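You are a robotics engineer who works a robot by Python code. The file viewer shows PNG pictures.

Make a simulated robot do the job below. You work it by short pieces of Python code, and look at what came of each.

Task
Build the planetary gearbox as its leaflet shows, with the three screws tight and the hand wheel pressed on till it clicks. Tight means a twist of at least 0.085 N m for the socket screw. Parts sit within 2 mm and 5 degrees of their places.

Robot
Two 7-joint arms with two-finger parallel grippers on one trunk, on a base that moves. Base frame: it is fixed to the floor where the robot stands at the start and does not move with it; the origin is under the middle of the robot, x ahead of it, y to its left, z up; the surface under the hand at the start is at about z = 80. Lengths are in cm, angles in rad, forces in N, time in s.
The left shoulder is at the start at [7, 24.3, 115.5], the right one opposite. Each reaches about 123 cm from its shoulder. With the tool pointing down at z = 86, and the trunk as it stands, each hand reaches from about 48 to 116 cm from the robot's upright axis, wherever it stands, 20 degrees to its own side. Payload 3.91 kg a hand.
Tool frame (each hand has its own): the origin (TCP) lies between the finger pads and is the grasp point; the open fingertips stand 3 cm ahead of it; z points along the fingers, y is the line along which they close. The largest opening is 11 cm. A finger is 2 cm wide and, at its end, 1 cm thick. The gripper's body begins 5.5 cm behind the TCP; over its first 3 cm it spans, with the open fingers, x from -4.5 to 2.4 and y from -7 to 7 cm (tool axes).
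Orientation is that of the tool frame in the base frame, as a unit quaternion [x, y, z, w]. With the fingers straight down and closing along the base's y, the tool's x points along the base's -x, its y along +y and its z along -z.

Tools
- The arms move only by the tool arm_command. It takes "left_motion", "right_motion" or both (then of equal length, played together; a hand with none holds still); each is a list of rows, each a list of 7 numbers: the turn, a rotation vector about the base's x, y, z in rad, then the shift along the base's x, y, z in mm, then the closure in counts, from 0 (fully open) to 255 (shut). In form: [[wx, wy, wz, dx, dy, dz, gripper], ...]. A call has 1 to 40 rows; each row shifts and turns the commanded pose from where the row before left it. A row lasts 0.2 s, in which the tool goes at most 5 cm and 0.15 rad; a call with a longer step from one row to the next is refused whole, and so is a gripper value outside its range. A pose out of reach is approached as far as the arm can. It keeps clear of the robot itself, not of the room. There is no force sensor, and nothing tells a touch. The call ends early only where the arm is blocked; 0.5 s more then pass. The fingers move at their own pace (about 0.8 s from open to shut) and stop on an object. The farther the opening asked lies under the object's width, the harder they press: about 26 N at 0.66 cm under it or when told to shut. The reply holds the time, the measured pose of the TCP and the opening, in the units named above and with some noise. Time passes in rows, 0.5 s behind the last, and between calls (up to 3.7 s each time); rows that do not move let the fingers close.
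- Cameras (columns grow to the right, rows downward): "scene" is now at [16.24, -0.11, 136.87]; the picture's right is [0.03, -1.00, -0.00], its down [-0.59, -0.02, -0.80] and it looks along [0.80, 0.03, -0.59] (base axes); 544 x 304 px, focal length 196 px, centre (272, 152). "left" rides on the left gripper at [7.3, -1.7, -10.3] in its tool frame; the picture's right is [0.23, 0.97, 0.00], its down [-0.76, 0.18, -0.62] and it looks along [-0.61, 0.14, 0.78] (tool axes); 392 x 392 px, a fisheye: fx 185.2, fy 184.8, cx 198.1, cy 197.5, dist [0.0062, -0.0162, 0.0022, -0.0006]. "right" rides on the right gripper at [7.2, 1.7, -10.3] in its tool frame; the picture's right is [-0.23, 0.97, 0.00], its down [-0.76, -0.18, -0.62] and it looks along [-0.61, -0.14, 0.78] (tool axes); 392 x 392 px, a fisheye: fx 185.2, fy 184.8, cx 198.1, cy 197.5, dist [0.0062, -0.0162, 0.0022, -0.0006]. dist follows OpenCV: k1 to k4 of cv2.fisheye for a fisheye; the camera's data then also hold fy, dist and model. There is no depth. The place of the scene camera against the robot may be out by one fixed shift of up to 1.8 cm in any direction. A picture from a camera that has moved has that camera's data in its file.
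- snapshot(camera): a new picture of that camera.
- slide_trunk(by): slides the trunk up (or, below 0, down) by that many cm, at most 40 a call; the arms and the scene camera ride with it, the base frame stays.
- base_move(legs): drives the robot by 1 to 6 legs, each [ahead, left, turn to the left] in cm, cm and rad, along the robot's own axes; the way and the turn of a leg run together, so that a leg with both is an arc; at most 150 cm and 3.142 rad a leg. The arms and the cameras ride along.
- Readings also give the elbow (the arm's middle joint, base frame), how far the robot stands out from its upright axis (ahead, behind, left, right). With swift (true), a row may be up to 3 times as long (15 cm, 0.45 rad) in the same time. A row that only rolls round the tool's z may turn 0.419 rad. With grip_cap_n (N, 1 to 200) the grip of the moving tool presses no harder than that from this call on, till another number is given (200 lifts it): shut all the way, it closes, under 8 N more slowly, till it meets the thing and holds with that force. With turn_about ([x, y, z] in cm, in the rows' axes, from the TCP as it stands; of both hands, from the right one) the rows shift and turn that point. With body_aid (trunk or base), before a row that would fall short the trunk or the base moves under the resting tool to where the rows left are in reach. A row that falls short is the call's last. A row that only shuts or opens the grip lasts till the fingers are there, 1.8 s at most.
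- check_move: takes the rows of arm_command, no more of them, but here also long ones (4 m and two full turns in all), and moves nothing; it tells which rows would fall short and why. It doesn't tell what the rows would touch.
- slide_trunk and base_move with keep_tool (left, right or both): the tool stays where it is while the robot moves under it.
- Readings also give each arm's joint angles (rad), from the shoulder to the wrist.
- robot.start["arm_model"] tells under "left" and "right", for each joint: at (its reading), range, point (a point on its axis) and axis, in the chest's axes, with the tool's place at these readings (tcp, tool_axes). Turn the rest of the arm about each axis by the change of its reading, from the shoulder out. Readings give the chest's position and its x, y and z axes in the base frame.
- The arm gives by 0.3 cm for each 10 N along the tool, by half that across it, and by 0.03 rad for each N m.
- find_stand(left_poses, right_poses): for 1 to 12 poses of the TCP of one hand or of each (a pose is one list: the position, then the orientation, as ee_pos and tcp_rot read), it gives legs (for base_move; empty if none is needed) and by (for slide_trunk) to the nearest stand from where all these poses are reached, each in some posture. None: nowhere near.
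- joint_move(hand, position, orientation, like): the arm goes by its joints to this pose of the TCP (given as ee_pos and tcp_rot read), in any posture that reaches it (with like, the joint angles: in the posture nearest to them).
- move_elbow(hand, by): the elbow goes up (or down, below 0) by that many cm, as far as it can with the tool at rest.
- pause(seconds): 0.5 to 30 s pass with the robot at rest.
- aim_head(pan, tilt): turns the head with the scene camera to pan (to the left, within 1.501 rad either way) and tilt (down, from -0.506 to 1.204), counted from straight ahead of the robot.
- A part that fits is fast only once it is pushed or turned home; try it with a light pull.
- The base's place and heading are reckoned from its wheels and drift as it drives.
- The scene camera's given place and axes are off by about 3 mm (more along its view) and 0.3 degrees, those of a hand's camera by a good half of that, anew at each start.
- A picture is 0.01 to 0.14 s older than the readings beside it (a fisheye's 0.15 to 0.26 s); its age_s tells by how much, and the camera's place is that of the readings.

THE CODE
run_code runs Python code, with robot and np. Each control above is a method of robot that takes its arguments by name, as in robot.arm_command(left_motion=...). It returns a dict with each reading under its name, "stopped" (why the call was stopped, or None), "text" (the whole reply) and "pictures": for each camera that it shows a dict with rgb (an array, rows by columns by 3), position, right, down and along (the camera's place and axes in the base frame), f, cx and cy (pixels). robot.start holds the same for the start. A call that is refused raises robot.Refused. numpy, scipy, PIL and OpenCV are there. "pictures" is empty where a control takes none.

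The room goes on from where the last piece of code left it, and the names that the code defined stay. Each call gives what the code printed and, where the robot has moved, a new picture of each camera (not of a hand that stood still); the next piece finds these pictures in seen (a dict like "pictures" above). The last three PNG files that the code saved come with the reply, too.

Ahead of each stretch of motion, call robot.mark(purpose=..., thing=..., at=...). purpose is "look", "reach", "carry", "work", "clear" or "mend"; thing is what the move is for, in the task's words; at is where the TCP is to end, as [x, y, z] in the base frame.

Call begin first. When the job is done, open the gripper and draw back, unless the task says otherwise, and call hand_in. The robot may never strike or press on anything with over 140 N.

Request:
begin()

```text
The code runs in /workdir/runs/start0.
t: 0.0
left_ee_pos: [72.77, 0.09, 105.85]
left_tcp_rot: [0.0, 1.0, 0.001, -0.001]
left_opening: 11.0
left_joint angles: [1.508, 0.487, -1.304, 1.819, -1.574, 1.81, -1.82]
left_elbow: [56.31, 46.47, 113.38]
right_ee_pos: [51.6, -55.3, 108.21]
right_tcp_rot: [0.001, 1.0, 0.002, 0.0]
right_opening: 11.0
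right_joint angles: [0.33, 1.876, -0.251, 2.182, -1.286, 1.475, -2.628]
right_elbow: [5.26, -76.35, 131.38]
trunk travel left (down, up): [-60.0, 34.0]
robot x, y, heading: [-0.34, -0.21, 0.003]
stands out: [78.2, 27.0, 54.4, 85.9]
chest position: [1.03, -0.36, 115.41]
chest axes: [[1.0, 0.0, -0.0076], [0.0, 1.0, 0.0033], [0.0076, -0.0033, 1.0]]
head pan, tilt: [0.033, 0.628]
at 0 s; pictures: scene, right, left
```

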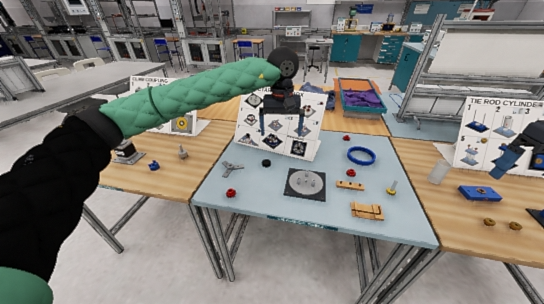

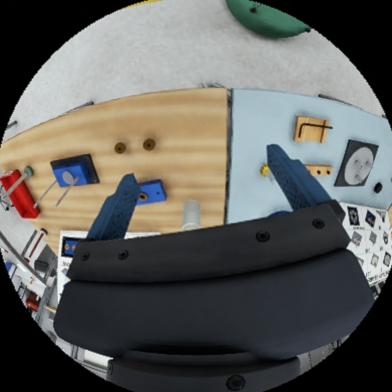

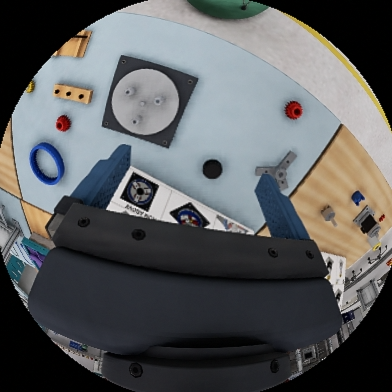

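```python
import numpy as np, cv2
from PIL import Image
st=robot.start
print(st.keys())
for k,v in st['pictures'].items():
    print(k,{a:(b if a!='rgb' else b.shape) for a,b in v.items()})
print(st['arm_model'])
def up(rgb,name,s=3,box=None):
    im=Image.fromarray(np.asarray(rgb).astype(np.uint8))
    if box: im=im.crop(box)
    im=im.resize((int(im.width*s),int(im.height*s)),Image.LANCZOS); im.save(name)
up(st['pictures']['scene']['rgb'],'a.png',5,(180,70,450,260))
up(st['pictures']['left']['rgb'],'b.png',3.5)
up(st['pictures']['right']['rgb'],'c.png',3.5)
```

```text
dict_keys(['stopped', 'text', 't', 'left_ee_pos', 'left_tcp_rot', 'left_opening', 'left_joint angles', 'left_elbow', 'right_ee_pos', 'right_tcp_rot', 'right_opening', 'right_joint angles', 'right_elbow', 'trunk travel left (down, up)', 'robot x, y, heading', 'stands out', 'chest position', 'chest axes', 'head pan, tilt', 'pictures', 'arm_model'])
scene {'position': array([ 1.6240e+01, -1.1000e-01,  1.3687e+02]), 'right': array([ 0.0331, -0.9994, -0.0036]), 'down': array([-0.5936, -0.0168, -0.8046]), 'along': array([ 0.8041,  0.0287, -0.5939]), 'f': 195.8, 'cx': 272.0, 'cy': 152.0, 'age_s': 0.081, 'rgb': (304, 544, 3)}
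right {'position': array([ 44.17, -53.64, 118.4 ]), 'right': array([0.2298, 0.9733, 0.0012]), 'down': array([ 0.762 , -0.1807,  0.6218]), 'along': array([ 0.6055, -0.1419, -0.7831]), 'f': 185.2, 'cx': 198.1, 'cy': 197.5, 'fy': 184.8, 'dist': array([ 0.0062, -0.0162,  0.0022, -0.0006]), 'model': 'fisheye', 'age_s': 0.21, 'rgb': (392, 392, 3)}
left {'position': array([ 65.64,  -1.71, 116.14]), 'right': array([-0.2284,  0.9736,  0.0013]), 'down': array([0.762 , 0.1778, 0.6227]), 'along': array([ 0.6061,  0.1432, -0.7824]), 'f': 185.2, 'cx': 198.1, 'cy': 197.5, 'fy': 184.8, 'dist': array([ 0.0062, -0.0162,  0.0022, -0.0006]), 'model': 'fisheye', 'age_s': 0.2, 'rgb': (392, 392, 3)}
{'left': {'at': [1.50779, 0.48764, -1.30446, 1.81793, -1.57359, 1.81026, -1.81985], 'range': [[-1.15192, 2.96706], [-0.40143, 2.56563], [-2.56563, 2.56563], [0.03491, 2.51327], [-2.86234, 2.86234], [-2.00713, 2.00713], [-3.00197, 3.00197]], 'point': [[6.12, 15.97, 0.07], [6.12, 24.63, 0.04], [20.43, 32.23, -0.78], [55.55, 46.8, -1.8], [62.92, 32.7, 2.16], [70.93, 0.78, 10.5], [71.01, 0.75, 5.0]], 'axis': [[0.0, -1.0, 0.0033], [0.0554, 0.0033, 0.9985], [-0.8821, -0.4684, 0.0505], [0.0697, -0.2358, -0.9693], [-0.236, 0.9402, -0.2457], [0.9691, 0.2465, 0.0126], [-0.0143, 0.0054, 0.9999]], 'slides': [False, False, False, False, False, False, False], 'tcp': [71.2, 0.68, -8.5], 'tool_axes': [[-0.9999, 0.0, -0.0143], [0.0001, 1.0, -0.0054], [0.0143, -0.0054, -0.9999]]}, 'right': {'at': [0.32934, 1.87693, -0.25115, 2.18219, -1.28648, 1.47498, -2.62916], 'range': [[-1.15192, 2.96706], [-0.40143, 2.56563], [-2.56563, 2.56563], [0.03491, 2.51327], [-2.86234, 2.86234], [-2.00713, 2.00713], [-3.00197, 3.00197]], 'point': [[6.12, -15.2, 0.17], [6.12, -23.87, 0.2], [4.5, -39.32, 4.86], [4.41, -75.66, 16.11], [20.12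, -70.95, 15.82], [49.65, -54.47, 12.91], [49.73, -54.5, 7.41]], 'axis': [[0.0, -1.0, 0.0033], [-0.9437, -0.0011, -0.3307], [-0.0997, -0.9526, 0.2875], [-0.0708, 0.295, 0.9529], [0.8699, 0.4857, -0.0857], [-0.4884, 0.8726, -0.012], [0.0146, -0.0056, -0.9999]], 'slides': [False, False, False, False, False, False, False], 'tcp': [49.93, -54.57, -6.09], 'tool_axes': [[-0.9999, 0.0021, -0.0146], [0.0022, 1.0, -0.0056], [0.0146, -0.0056, -0.9999]]}}
at 0 s; pictures: a.png, b.png, c.png
```

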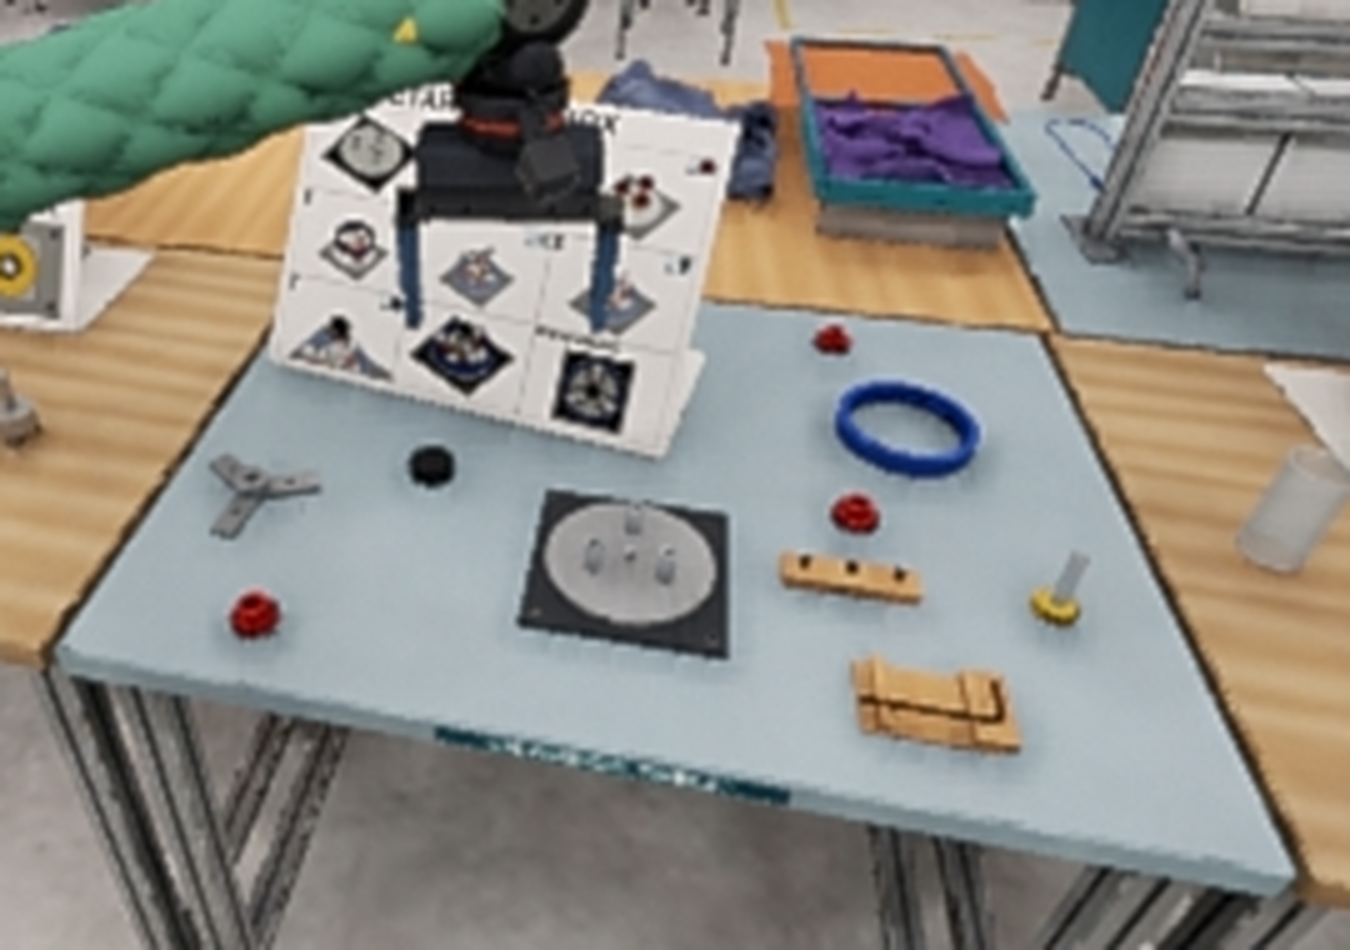

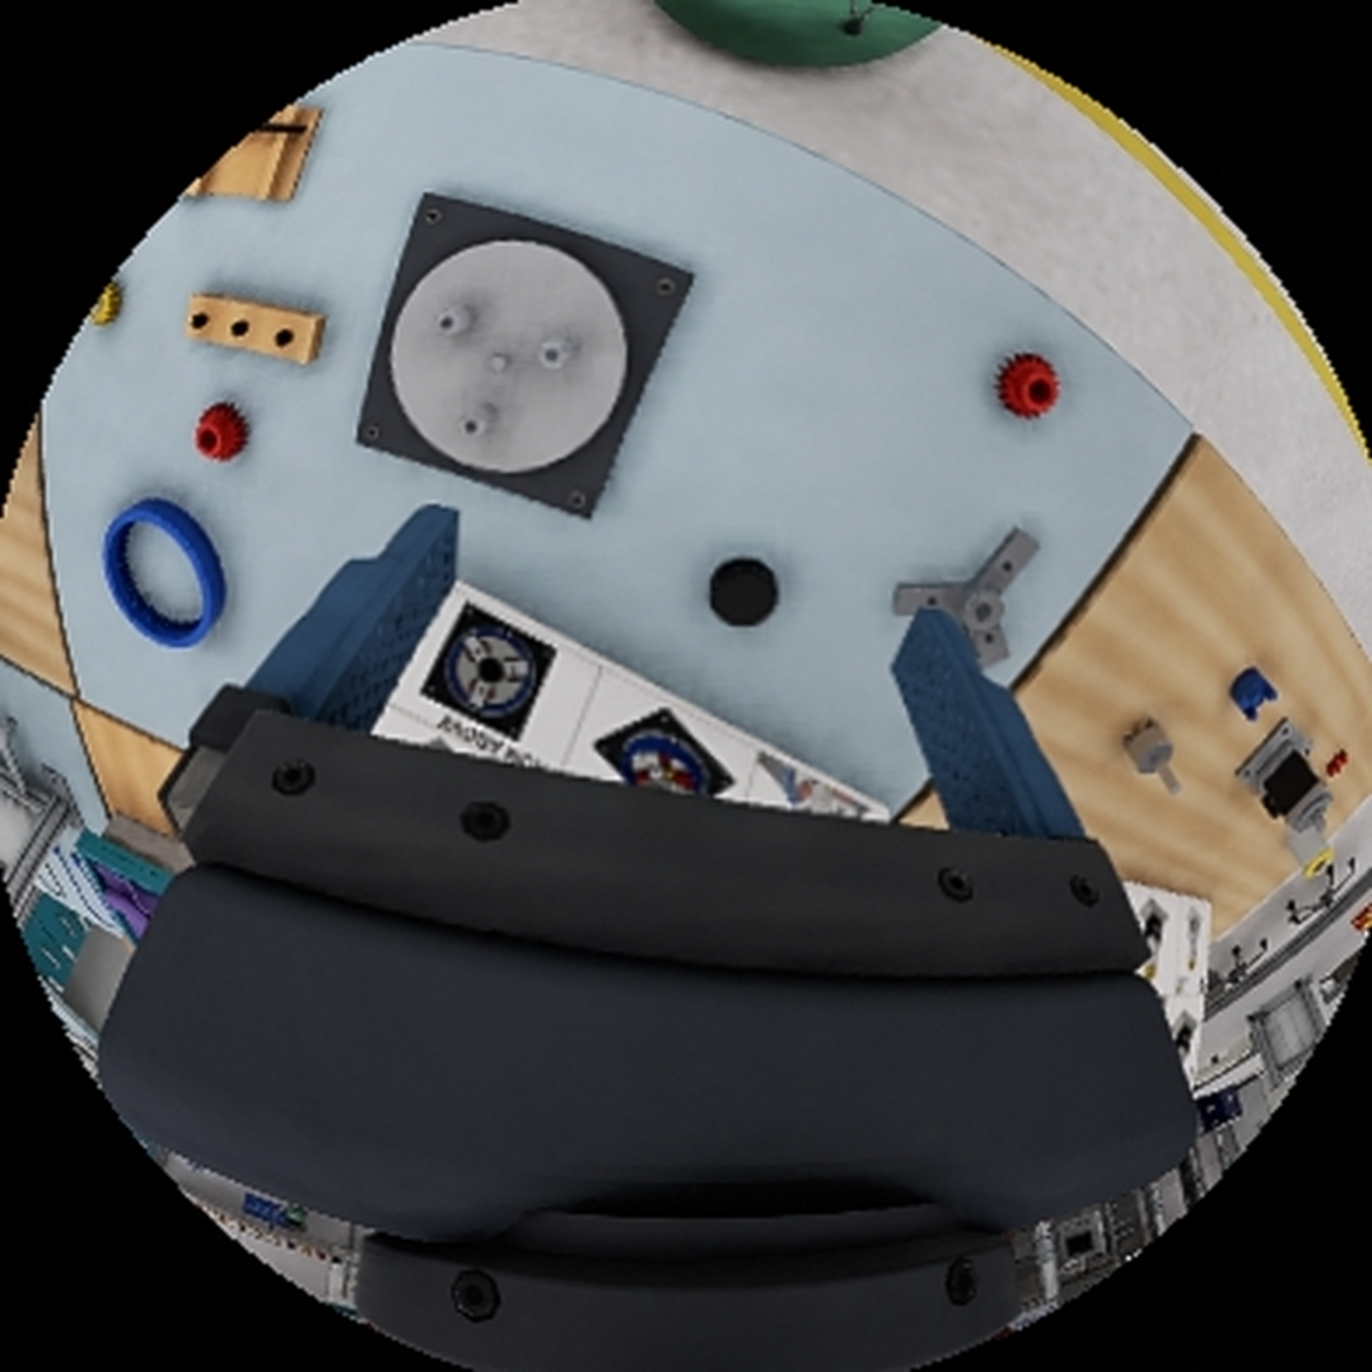

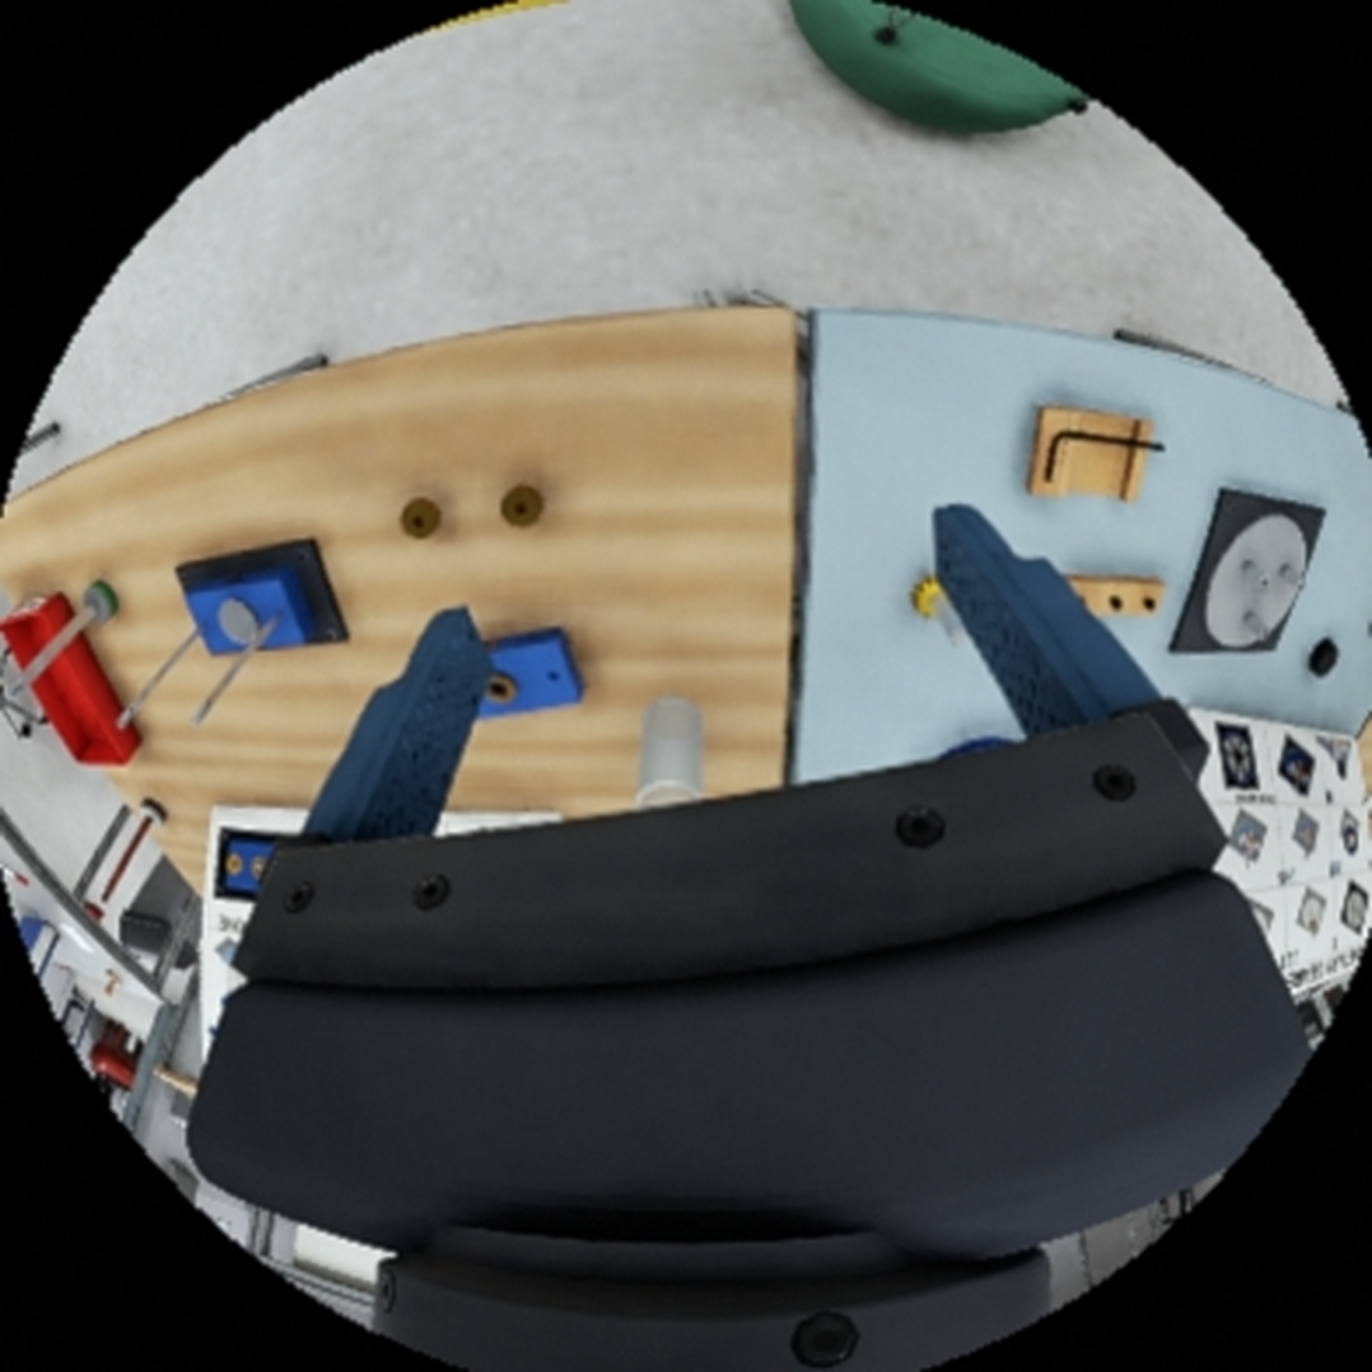

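```python
from scipy.spatial.transform import Rotation as Rot
def ray(c,u,v):
    x=(u-c['cx'])/c['f']; y=(v-c['cy'])/c.get('fy',c['f'])
    if c.get('model')=='fisheye':
        td=np.hypot(x,y); k=c['dist']; t=td
        for _ in range(20):
            t=t-(t*(1+k[0]*t**2+k[1]*t**4+k[2]*t**6+k[3]*t**8)-td)/(1+3*k[0]*t**2+5*k[1]*t**4+7*k[2]*t**6+9*k[3]*t**8)
        s=np.sin(t)/td if td>1e-9 else 1
        d=np.array([x*s,y*s,np.cos(t)])
    else: d=np.array([x,y,1.])
    w=d[0]*np.array(c['right'])+d[1]*np.array(c['down'])+d[2]*np.array(c['along'])
    return w/np.linalg.norm(w)
def proj(c,P):
    P=np.asarray(P,float); d=P-np.array(c['position'])
    x=d@np.array(c['right']); y=d@np.array(c['down']); z=d@np.array(c['along'])
    if c.get('model')=='fisheye':
        r=np.hypot(x,y); t=np.arctan2(r,z); k=c['dist']
        td=t*(1+k[0]*t**2+k[1]*t**4+k[2]*t**6+k[3]*t**8); s=td/np.maximum(r,1e-9)
        return np.stack([c['cx']+c['f']*x*s,c['cy']+c['fy']*y*s],-1)
    return np.stack([c['cx']+c['f']*x/z,c['cy']+c['f']*y/z],-1)
def onz(c,u,v,z):
    d=ray(c,u,v); p=np.array(c['position']); return p+d*(z-p[2])/d[2]
def tri(obs):
    A=np.zeros((3,3)); b=np.zeros(3)
    for c,u,v in obs:
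        d=ray(c,u,v); M=np.eye(3)-np.outer(d,d); A+=M; b+=M@np.array(c['position'])
    P=np.linalg.solve(A,b)
    return P,[np.round(proj(c,P)-[u,v],2) for c,u,v in obs]
def ortho(c,cx,cy,z,half,px=900,interp=cv2.INTER_CUBIC):
    # top view: image up = +x, image left = +y
    g=(np.arange(px)+0.5)/px*2*half-half
    X=cx-g[:,None]+0*g[None,:]; Y=cy-g[None,:]+0*g[:,None]
    uv=proj(c,np.stack([X,Y,np.full_like(X,z)],-1)).astype(np.float32)
    return cv2.remap(np.asarray(c['rgb']).astype(np.uint8),uv[...,0],uv[...,1],interp)
np.set_printoptions(precision=3,suppress=True,linewidth=160)
S0=st['pictures']['scene'];L0=st['pictures']['left'];R0=st['pictures']['right']
def sc(x,y): return (180+x/5-0.5,70+y/5-0.5)
def f35(x,y): return (x/3.5-0.5,y/3.5-0.5)
pts={'plateNL':(sc(518,625),f35(693,274),f35(1325,509)),'plateNR':(sc(728,655),f35(426,193),f35(1222,490)),'plateFR':(sc(728,513),f35(358,440),f35(1172,650)),'plateFL':(sc(546,491),f35(590,518),f35(1275,650)),
'wheel':(sc(432,462),f35(744,592),f35(1324,657))}
for k,(a,b,c) in pts.items():
    print(k,tri([(S0,*a),(L0,*b),(R0,*c)]), tri([(L0,*b),(R0,*c)])[0])
for k,a in dict(red1=(255,615),red2=(856,513),red3=(833,340),ring=(907,428),sun=(1056,605),spider=(255,490),key=(930,705),screws=(852,575),lfBL=(272,360),lfBR=(662,458),tNL=(55,650),tNR=(1290,880),tFR=(1045,337)).items():
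    print(k,onz(S0,*sc(*a),81))
Image.fromarray(ortho(S0,75,-10,80,45,1000)).save('a.png')
Image.fromarray(ortho(L0,75,-10,80,45,1000)).save('b.png')
```

```text
plateNL (array([66.123, -1.913, 80.583]), [array([-1.36, -0.65]), array([-1.38, -2.28]), array([-0.64,  0.41])]) [66.287 -1.483 80.468]
plateNR (array([ 63.5  , -17.023,  80.559]), [array([-1.58, -0.11]), array([-1.92, -1.24]), array([-0.64,  0.4 ])]) [ 63.628 -16.61   80.358]
plateFR (array([ 78.39 , -19.656,  80.849]), [array([-1.49,  0.05]), array([-1.66, -1.66]), array([-0.57,  0.98])]) [ 78.589 -19.242  80.588]
plateFL (array([81.135, -4.585, 80.87 ]), [array([-1.04, -0.53]), array([-1.15, -1.98]), array([-0.42,  0.45])]) [81.365 -4.214 80.754]
wheel (array([83.92 ,  5.425, 81.245]), [array([-0.81,  0.13]), array([-1.29, -1.46]), array([0.07, 0.89])]) [84.231  5.951 80.765]
red1 [65.839 17.326 81.   ]
red2 [ 78.581 -30.991  81.   ]
red3 [105.997 -36.434  81.   ]
ring [ 90.614 -39.176  81.   ]
sun [ 68.64  -43.105  81.   ]
spider [80.043 20.236 81.   ]
key [ 59.181 -30.421  81.   ]
screws [ 71.332 -28.602  81.   ]
lfBL [100.493  22.649  81.   ]
lfBR [ 85.478 -15.645  81.   ]
tNL [62.088 31.146 81.   ]
tNR [ 47.48  -47.035  81.   ]
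tFR [107.221 -59.187  81.   ]
at 0 s; pictures: a.png, b.png
```

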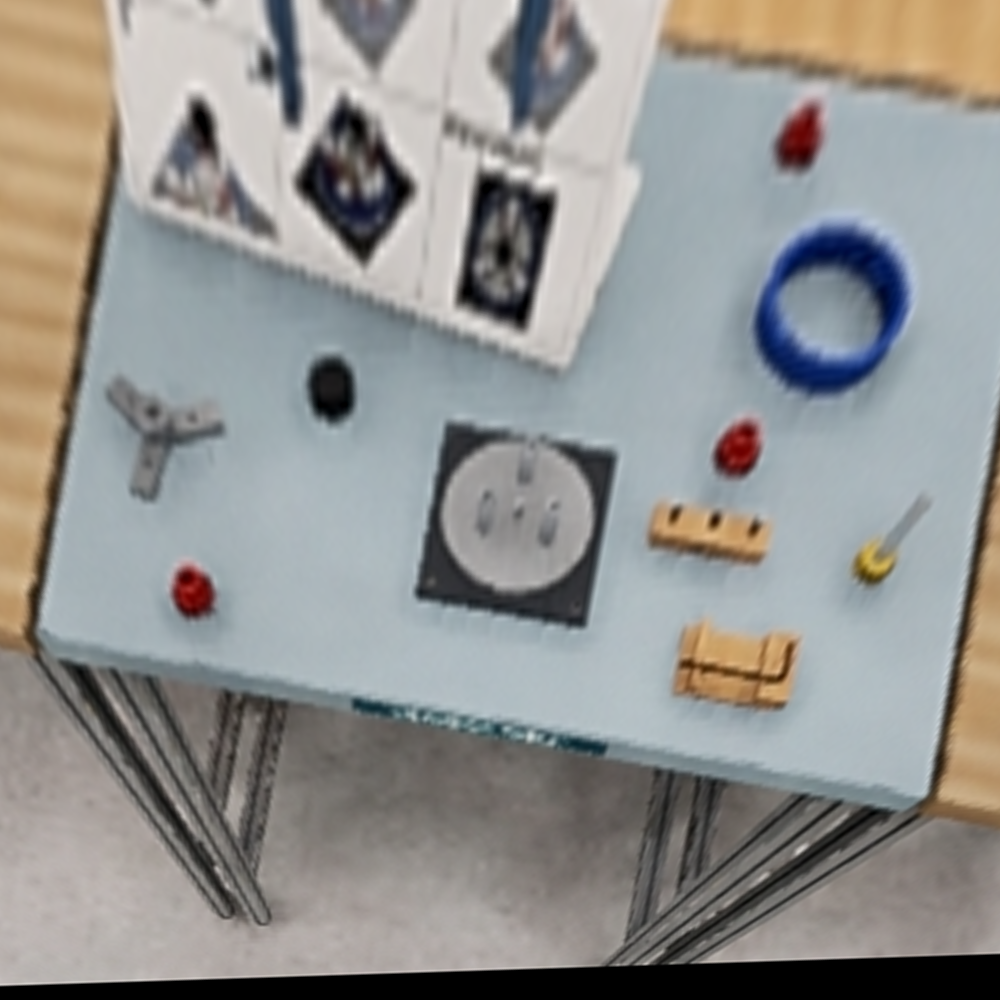

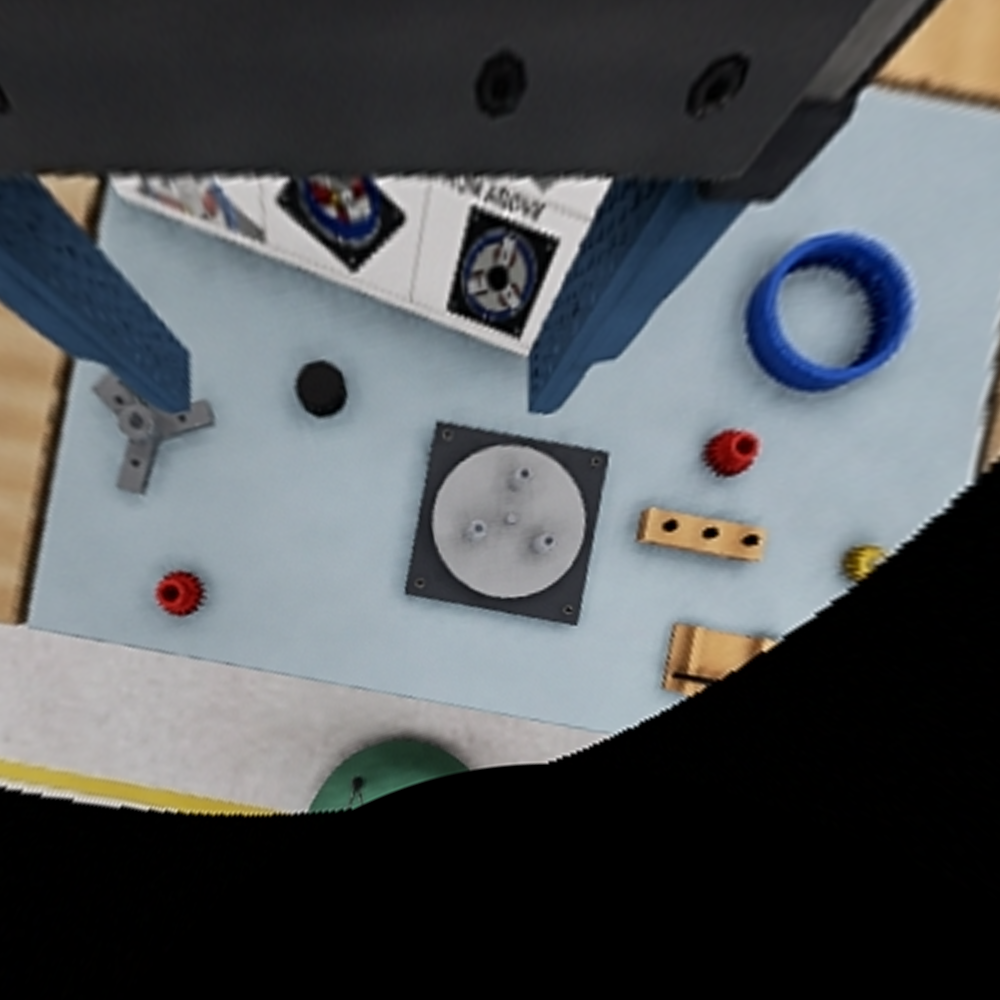

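```python
up(S0['rgb'],'a.png',10,(225,75,335,170))
up(R0['rgb'],'b.png',10,(320,190,392,300))
up(L0['rgb'],'c.png',7,(95,155,265,245))
```

```text
at 0 s; pictures: a.png, b.png, c.png
```

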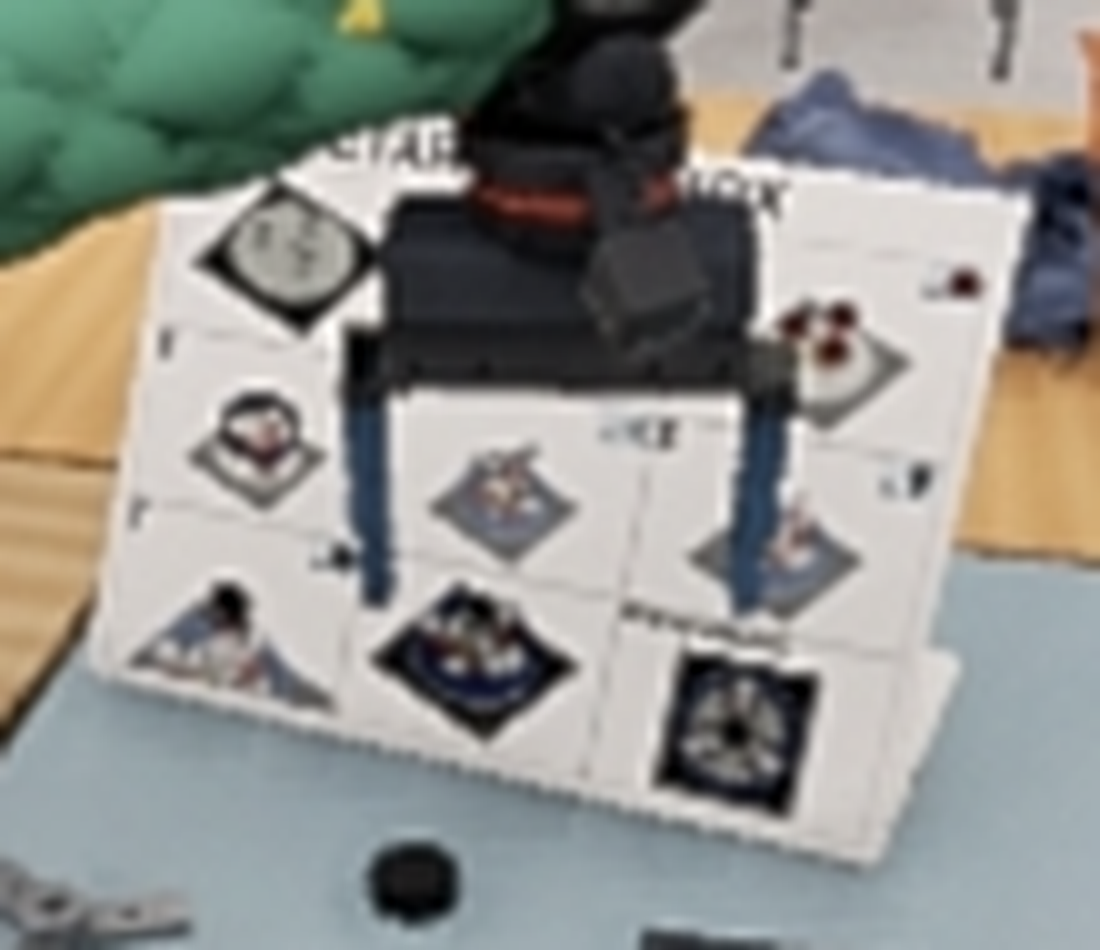

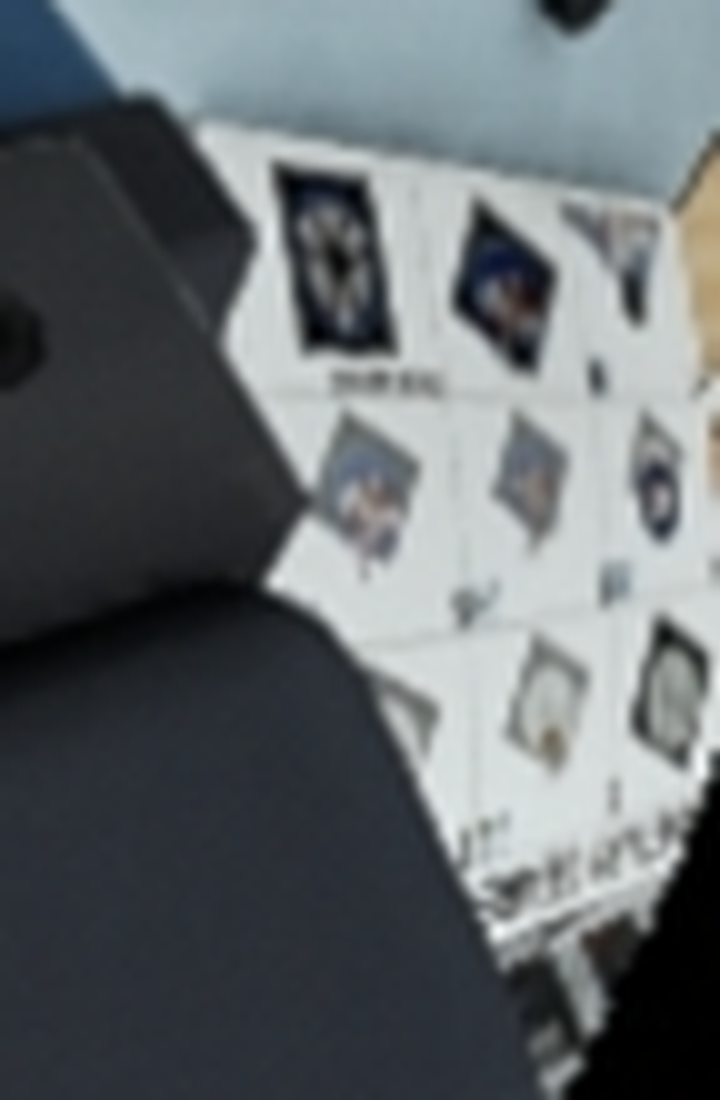

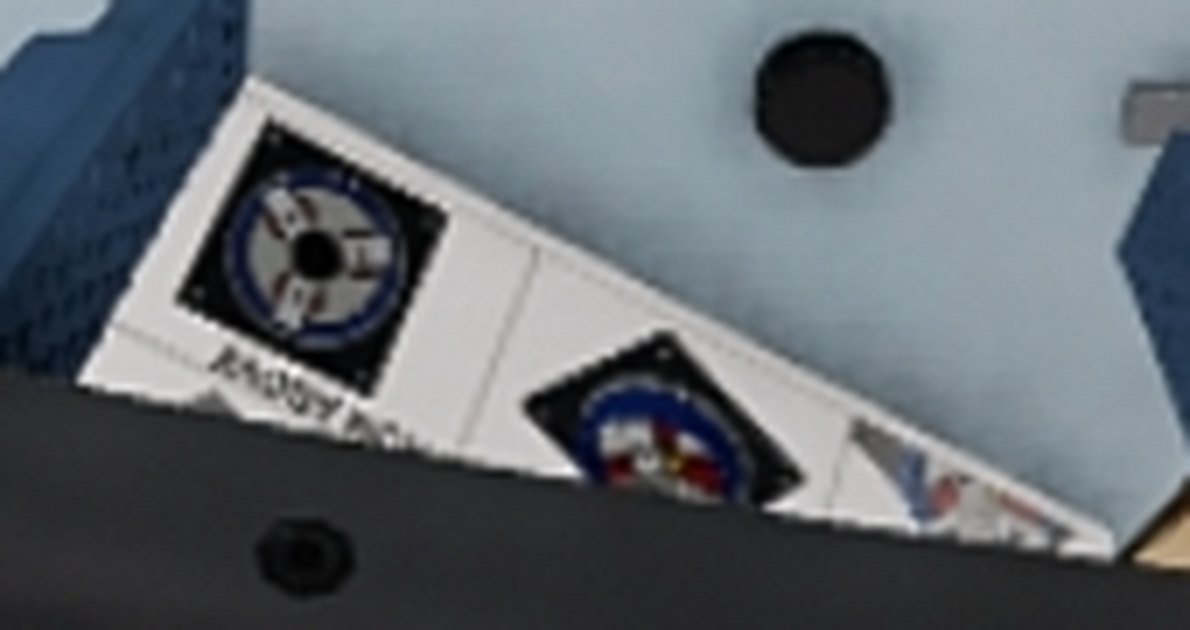

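```python
def a_(x,y): return (225+x/10-.5,75+y/10-.5)
def b_(x,y): return (320+x/10-.5,190+y/10-.5)
def c_(x,y): return (95+x/7-.5,155+y/7-.5)
P=[]
for o in [[(S0,*a_(880,865)),(L0,*c_(250,75)),(R0,*b_(195,122))],[(S0,*a_(737,732)),(L0,*c_(316,254)),(R0,*b_(335,260))],[(S0,*a_(485,742)),(L0,*c_(668,330)),(R0,*b_(478,195))],
  [(S0,*a_(300,335)),(R0,*b_(660,612))],[(S0,*a_(510,563)),(R0,*b_(518,410))],[(S0,*a_(265,508)),(R0,*b_(645,410))],[(S0,*a_(130,663)),(L0,*c_(1075,540))],[(S0,*a_(335,708)),(L0,*c_(853,422)),(R0,*b_(562,207))]]:
    r=tri(o);print(r);P.append(r[0])
P=np.array(P);m=P.mean(0);n=np.linalg.svd(P-m)[2][2];n*=np.sign(n[2]);print(m,n)
def onplane(c,u,v,m,n):
    d=ray(c,u,v);p=np.array(c['position']);return p+d*((m-p)@n)/(d@n)
for q in [(880,865),(90,665),(1030,200),(170,100)]: print(onplane(S0,*a_(*q),m,n))
LFm,LFn=m,n
```

```text
(array([ 87.478, -14.273,  79.647]), [array([-4.47, -0.4 ]), array([-6.73, -3.58]), array([-0.84,  0.99])])
(array([90.793, -9.134, 84.628]), [array([-1.  , -0.17]), array([-1.42, -1.44]), array([-0.22,  0.54])])
(array([93.34 ,  2.543, 82.045]), [array([-0.8 , -0.22]), array([-1.19, -1.49]), array([-0.04,  0.56])])
(array([105.985,  11.592,  97.191]), [array([0.01, 0.09]), array([0.01, 0.08])])
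(array([97.005,  1.068, 89.699]), [array([0.01, 0.13]), array([0.03, 0.14])])
(array([101.815,  13.317,  89.788]), [array([0.01, 0.22]), array([0.04, 0.23])])
(array([100.667,  21.005,  81.852]), [array([-0.55, -0.81]), array([-0.89, -1.5 ])])
(array([96.094,  9.987, 82.049]), [array([-0.63, -0.28]), array([-0.99, -1.35]), array([0.03, 0.42])])
[96.647  4.513 85.862] [-0.834  0.293  0.467]
[ 86.336 -16.102  80.373]
[100.519  22.828  81.289]
[ 99.317 -21.106 106.708]
[112.963  18.218 106.418]
at 0 s; pictures: none, as the robot has not moved
```

```python
from scipy.spatial.transform import Slerp
RD=Rot.from_quat([0,1,0,0])
def Rz(deg): return Rot.from_euler('z',deg,degrees=True)
def Rdown(deg): return Rz(deg)*RD
last=dict(st)
# camera mounts from the start data
MNT={}
for h in ('left','right'):
    c=st['pictures'][h];R=Rot.from_quat(st[h+'_tcp_rot']);p=np.array(st[h+'_ee_pos'])
    MNT[h]={k:R.inv().apply(c[k]) for k in('right','down','along')};MNT[h]['position']=R.inv().apply(c['position']-p)
print(MNT)
def camat(h,p,R):
    c=dict(st['pictures'][h])
    for k in('right','down','along'): c[k]=R.apply(MNT[h][k])
    c['position']=np.array(p)+R.apply(MNT[h]['position']);return c
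LB=np.array([100.5,22.8,81.0]);RB=np.array([86.3,-16.1,80.6]);LT=np.array([113,18.2,106.5]);RT=np.array([99.3,-21.1,106.6])
def preview(h,p,R,name):
    c=camat(h,p,R);im=np.array(st['pictures'][h]['rgb']).astype(np.uint8).copy();im=cv2.resize(im,None,fx=2,fy=2)
    f=lambda a,b:(LB*(1-a)+RB*a)*(1-b)+(LT*(1-a)+RT*a)*b
    for a in [0,.34,.66,1]:
        cv2.polylines(im,[(proj(c,np.array([f(a,b) for b in np.linspace(0,1,20)]))*2).astype(np.int32)],False,(255,0,0),1)
    for b in [0,.31,.6,.89,1]:
        cv2.polylines(im,[(proj(c,np.array([f(a,b) for a in np.linspace(0,1,20)]))*2).astype(np.int32)],False,(255,0,0),1)
    Image.fromarray(im).save(name)
ctr=(LB+RB+LT+RT)/4
def lookpose(h,target,campos,pix,updir):
    # tool pose whose camera sits at campos and sees target at pixel pix, picture's down toward updir
    c0=camat(h,[0,0,0],Rot.identity());d=ray(c0,*pix);dn=ray(c0,pix[0]-0.12*10*(1 if h=='left' else -1)*0,pix[1]+10)-d
    t=np.array(target)-campos;t/=np.linalg.norm(t)
    R=Rot.align_vectors([t,updir],[d,dn/np.linalg.norm(dn)],weights=[1000,1])[0]
    return campos-R.apply(MNT[h]['position']),R
upd=(LT-LB)/np.linalg.norm(LT-LB)
for i,(dist,pix) in enumerate([(27,(195,105)),(24,(195,110))]):
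    p,R=lookpose('left',ctr-upd*1.5,ctr+LFn*dist+upd*2,pix,upd);print(p,R.as_quat(),R.apply([0,0,1]),R.apply([0,1,0]),(R*RD.inv()).as_rotvec())
    preview('left',p,R,'ab'[i]+'.png')
```

```text
{'left': {'right': array([0.228, 0.974, 0.001]), 'down': array([-0.761,  0.179, -0.624]), 'along': array([-0.608,  0.142,  0.781]), 'position': array([  7.151,  -1.779, -10.279])}, 'right': {'right': array([-0.228,  0.974,  0.003]), 'down': array([-0.762, -0.177, -0.623]), 'along': array([-0.606, -0.144,  0.783]), 'position': array([  7.433,   1.686, -10.183])}}
[ 89.976   4.676 105.967] [ 0.256  0.888 -0.012  0.381] [ 0.671 -0.216 -0.709] [0.464 0.869 0.174] [-0.025 -0.793 -0.532]
[ 92.386   3.835 104.033] [ 0.258  0.896 -0.011  0.362] [ 0.642 -0.206 -0.738] [0.47  0.866 0.168] [-0.022 -0.749 -0.535]
at 0 s; pictures: a.png, b.png
```

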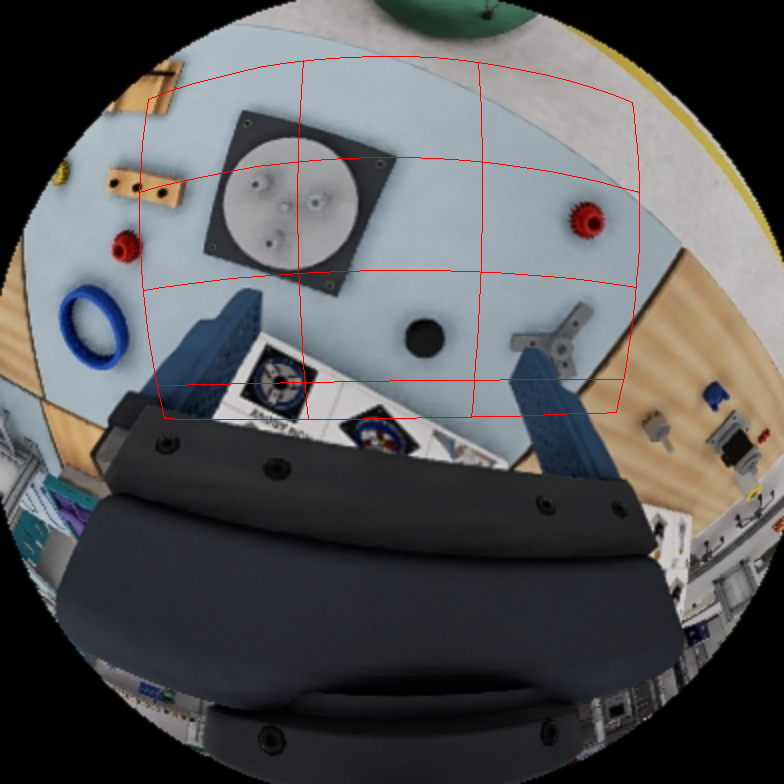

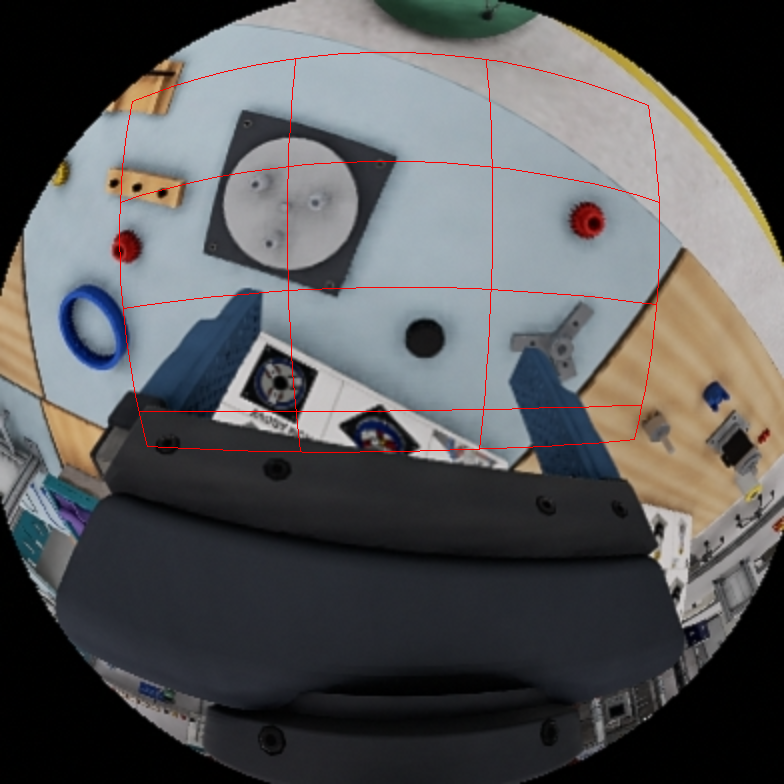

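```python
CMD={h:[np.array(st[h+'_ee_pos'],float),Rot.from_quat(st[h+'_tcp_rot']),0] for h in('left','right')}
def g_of(w): return float(np.clip(255*(1-w/11.0),0,255))
def mkrows(start,wps,v=4.0,w=0.13,n=None,ease=True):
    # wps: list of (p,R,g); flowing path, limits v cm and w rad a row
    ps=[np.array(start[0],float)]+[np.array(q[0],float) for q in wps];Rs=[start[1]]+[q[1] for q in wps];gs=[start[2]]+[q[2] for q in wps]
    c=[0]
    for i,q in enumerate(wps):
        vv=q[3] if len(q)>3 else v
        c.append(c[-1]+max(np.linalg.norm(ps[i+1]-ps[i])/vv,(Rs[i+1]*Rs[i].inv()).magnitude()/w,1e-3))
    T=c[-1]
    if n is None: n=int(np.ceil(T+(1.0 if ease and T>2 else 0)-1e-6))
    n=max(n,1)
    wt=np.ones(n)
    if ease and n>3: wt[0]=wt[-1]=0.5
    s=np.concatenate([[0],np.cumsum(wt)]);s=np.clip(s/s[-1]*T,0,T)
    sl=Slerp(c,Rot.concatenate(Rs));R=sl(s);Pp=np.stack([np.interp(s,c,np.array(ps)[:,k]) for k in range(3)],1);G=np.interp(s,c,gs)
    return [[*map(float,(R[i+1]*R[i].inv()).as_rotvec()),*map(float,(Pp[i+1]-Pp[i])*10),float(round(G[i+1]))] for i in range(n)]
def rd(r,hs=('left','right')):
    global last
    last=r
    for h in hs:
        R=Rot.from_quat(r[h+'_tcp_rot']);p=np.array(r[h+'_ee_pos'])
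        print(h,'pos',p,'err',p-CMD[h][0],'roterr',(R*CMD[h][1].inv()).as_rotvec(),'open',r[h+'_opening'],'q',np.array(r[h+'_joint angles']))
    print('t',r['t'],'stopped',r['stopped'])
def adv(h,rows):
    for r in rows:
        CMD[h]=[CMD[h][0]+np.array(r[3:6])/10,Rot.from_rotvec(r[:3])*CMD[h][1],r[6]]
def play(left=None,right=None,quiet=False,**kw):
    m={h:list(x) for h,x in(('left',left),('right',right)) if x}
    n=max(len(x) for x in m.values())
    for h in m: m[h]+= [[0,0,0,0,0,0,m[h][-1][6]]]*(n-len(m[h]))
    for i in range(0,n,40):
        r=robot.arm_command(**{h+'_motion':m[h][i:i+40] for h in m},**kw)
        for h in m: adv(h,m[h][i:i+40])
        if r['stopped']: print('STOPPED',r['text']);break
    global last; last=r
    if not quiet: rd(r,list(m))
    return r
def go(h,wps,v=4.0,w=0.13,n=None,hold=0,**kw):
    rows=mkrows(CMD[h],wps,v,w,n);rows+=[[0,0,0,0,0,0,rows[-1][6]]]*hold
    return play(**{h:rows},**kw)
def chk(h,wps,start=None,**k):
    rows=mkrows(CMD[h],wps,v=k.get('v',20),w=k.get('w',0.45),ease=False)
    print(robot.check_move(**{h+'_motion':rows})['text'])
pl,Rl=lookpose('left',ctr-upd*1.0,ctr+LFn*25+upd*3,(195,88),upd);print(pl,Rl.apply([0,0,1]),(Rl*RD.inv()).as_rotvec())
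preview('left',pl,Rl,'a.png')
for s in (1,-1): print('tip clearance',(pl+Rl.apply([0,6*s,3])-LFm)@LFn)
chk('left',[(pl,Rl,0)])
```

```text
[ 92.176   3.884 106.702] [ 0.712 -0.231 -0.663] [-0.028 -0.856 -0.528]
tip clearance 10.137458035355747
tip clearance 10.587679568187818
every row is in reach
at 0 s; pictures: scene, a.png
```

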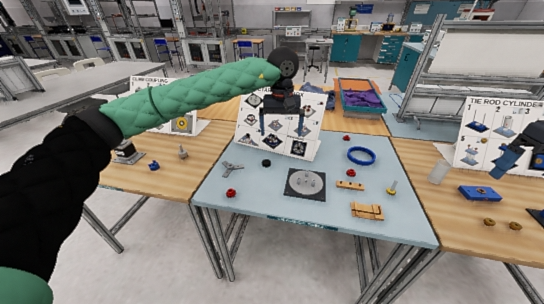

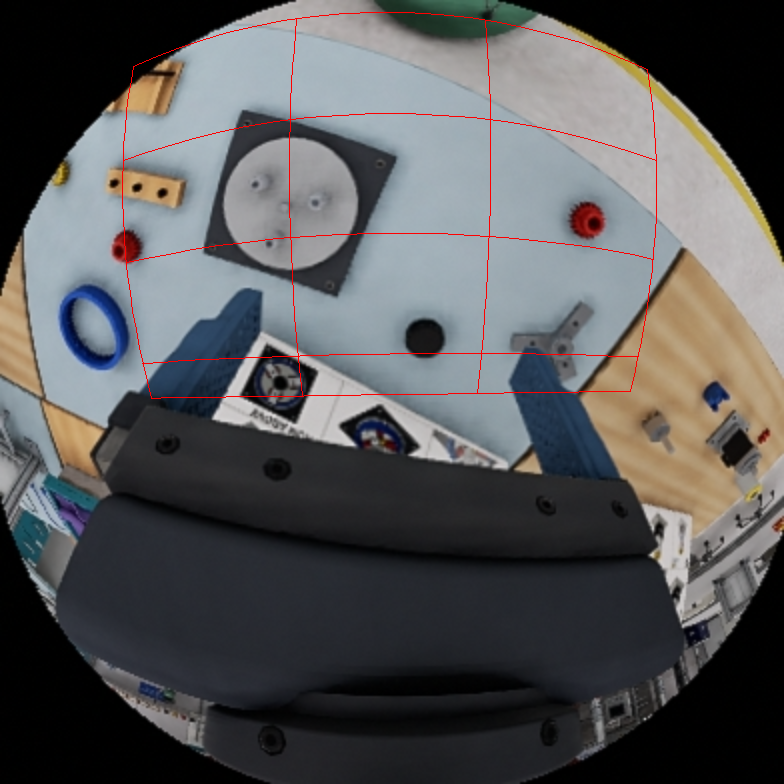

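```python
robot.mark(purpose='look',thing='leaflet',at=[float(x) for x in pl])
r=go('left',[(pl,Rl,0)],hold=1)
def snap(cam,n=1):
    cs=[robot.snapshot(camera=cam)['pictures'][cam] for _ in range(n)]
    c=dict(cs[-1]);c['rgb']=np.mean([np.asarray(x['rgb'],float) for x in cs],0)
    for k in('position','right','down','along'): c[k]=np.mean([x[k] for x in cs],0)
    for k in('right','down','along'): c[k]/=np.linalg.norm(c[k])
    return c
L1=snap('left',4)
def leaf(c,a0,a1,b0,b1,W=1500):
    H=int(W*(b1-b0)*28.7/((a1-a0)*41.5))
    a,b=np.meshgrid(np.linspace(a0,a1,W),np.linspace(b1,b0,H));a=a[...,None];b=b[...,None]
    uv=proj(c,(LB*(1-a)+RB*a)*(1-b)+(LT*(1-a)+RT*a)*b).astype(np.float32)
    return np.clip(cv2.remap(np.asarray(c['rgb'],np.float32),uv[...,0],uv[...,1],cv2.INTER_LANCZOS4),0,255).astype(np.uint8)
Image.fromarray(leaf(L1,-.03,1.03,-.03,1.03)).save('a.png')
```

```text
left pos [ 92.05   3.79 106.84] err [-0.126 -0.094  0.138] roterr [ 0.001  0.002 -0.004] open 11.0 q [ 1.524  0.606 -1.431  1.749 -2.244  1.126 -2.454]
t 2.8 stopped None
at 3 s; pictures: scene, left, a.png
```

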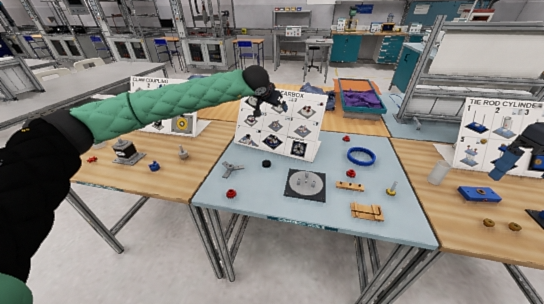

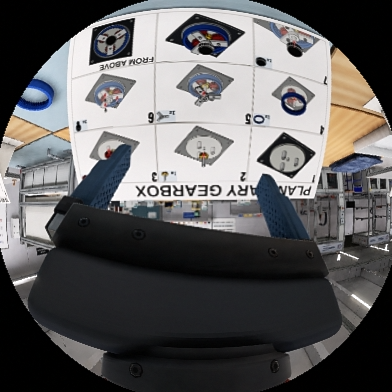

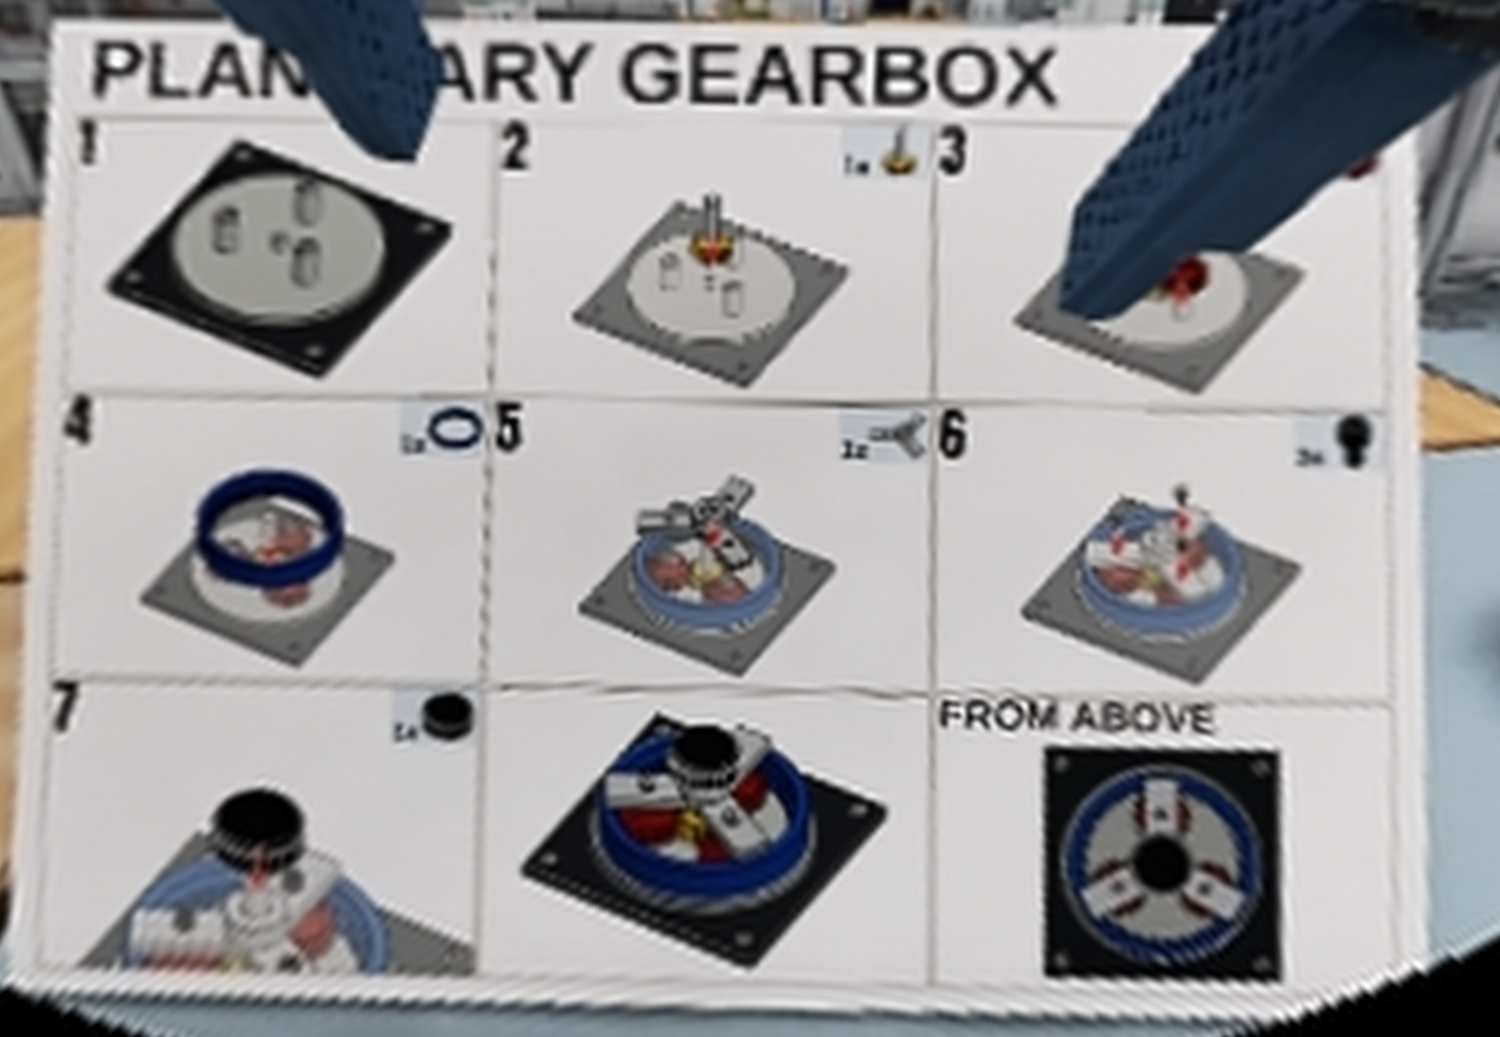

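```python
L1=snap('left',8)
Image.fromarray(leaf(L1,0,.67,.58,.92,1500)).save('a.png')
Image.fromarray(leaf(L1,.33,1,.28,.62,1500)).save('b.png')
Image.fromarray(leaf(L1,0,1,-.02,.33,1800)).save('c.png')
print(robot.snapshot(camera='scene')['t'])
```

```text
Traceback (most recent call last):
  File "code8", line 6, in <module>
    print(robot.snapshot(camera='scene')['t'])
          ~~~~~~~~~~~~~~~~~~~~~~~~~~~~~~^^^^^
KeyError: 't'
at 3 s; pictures: a.png, b.png, c.png
```

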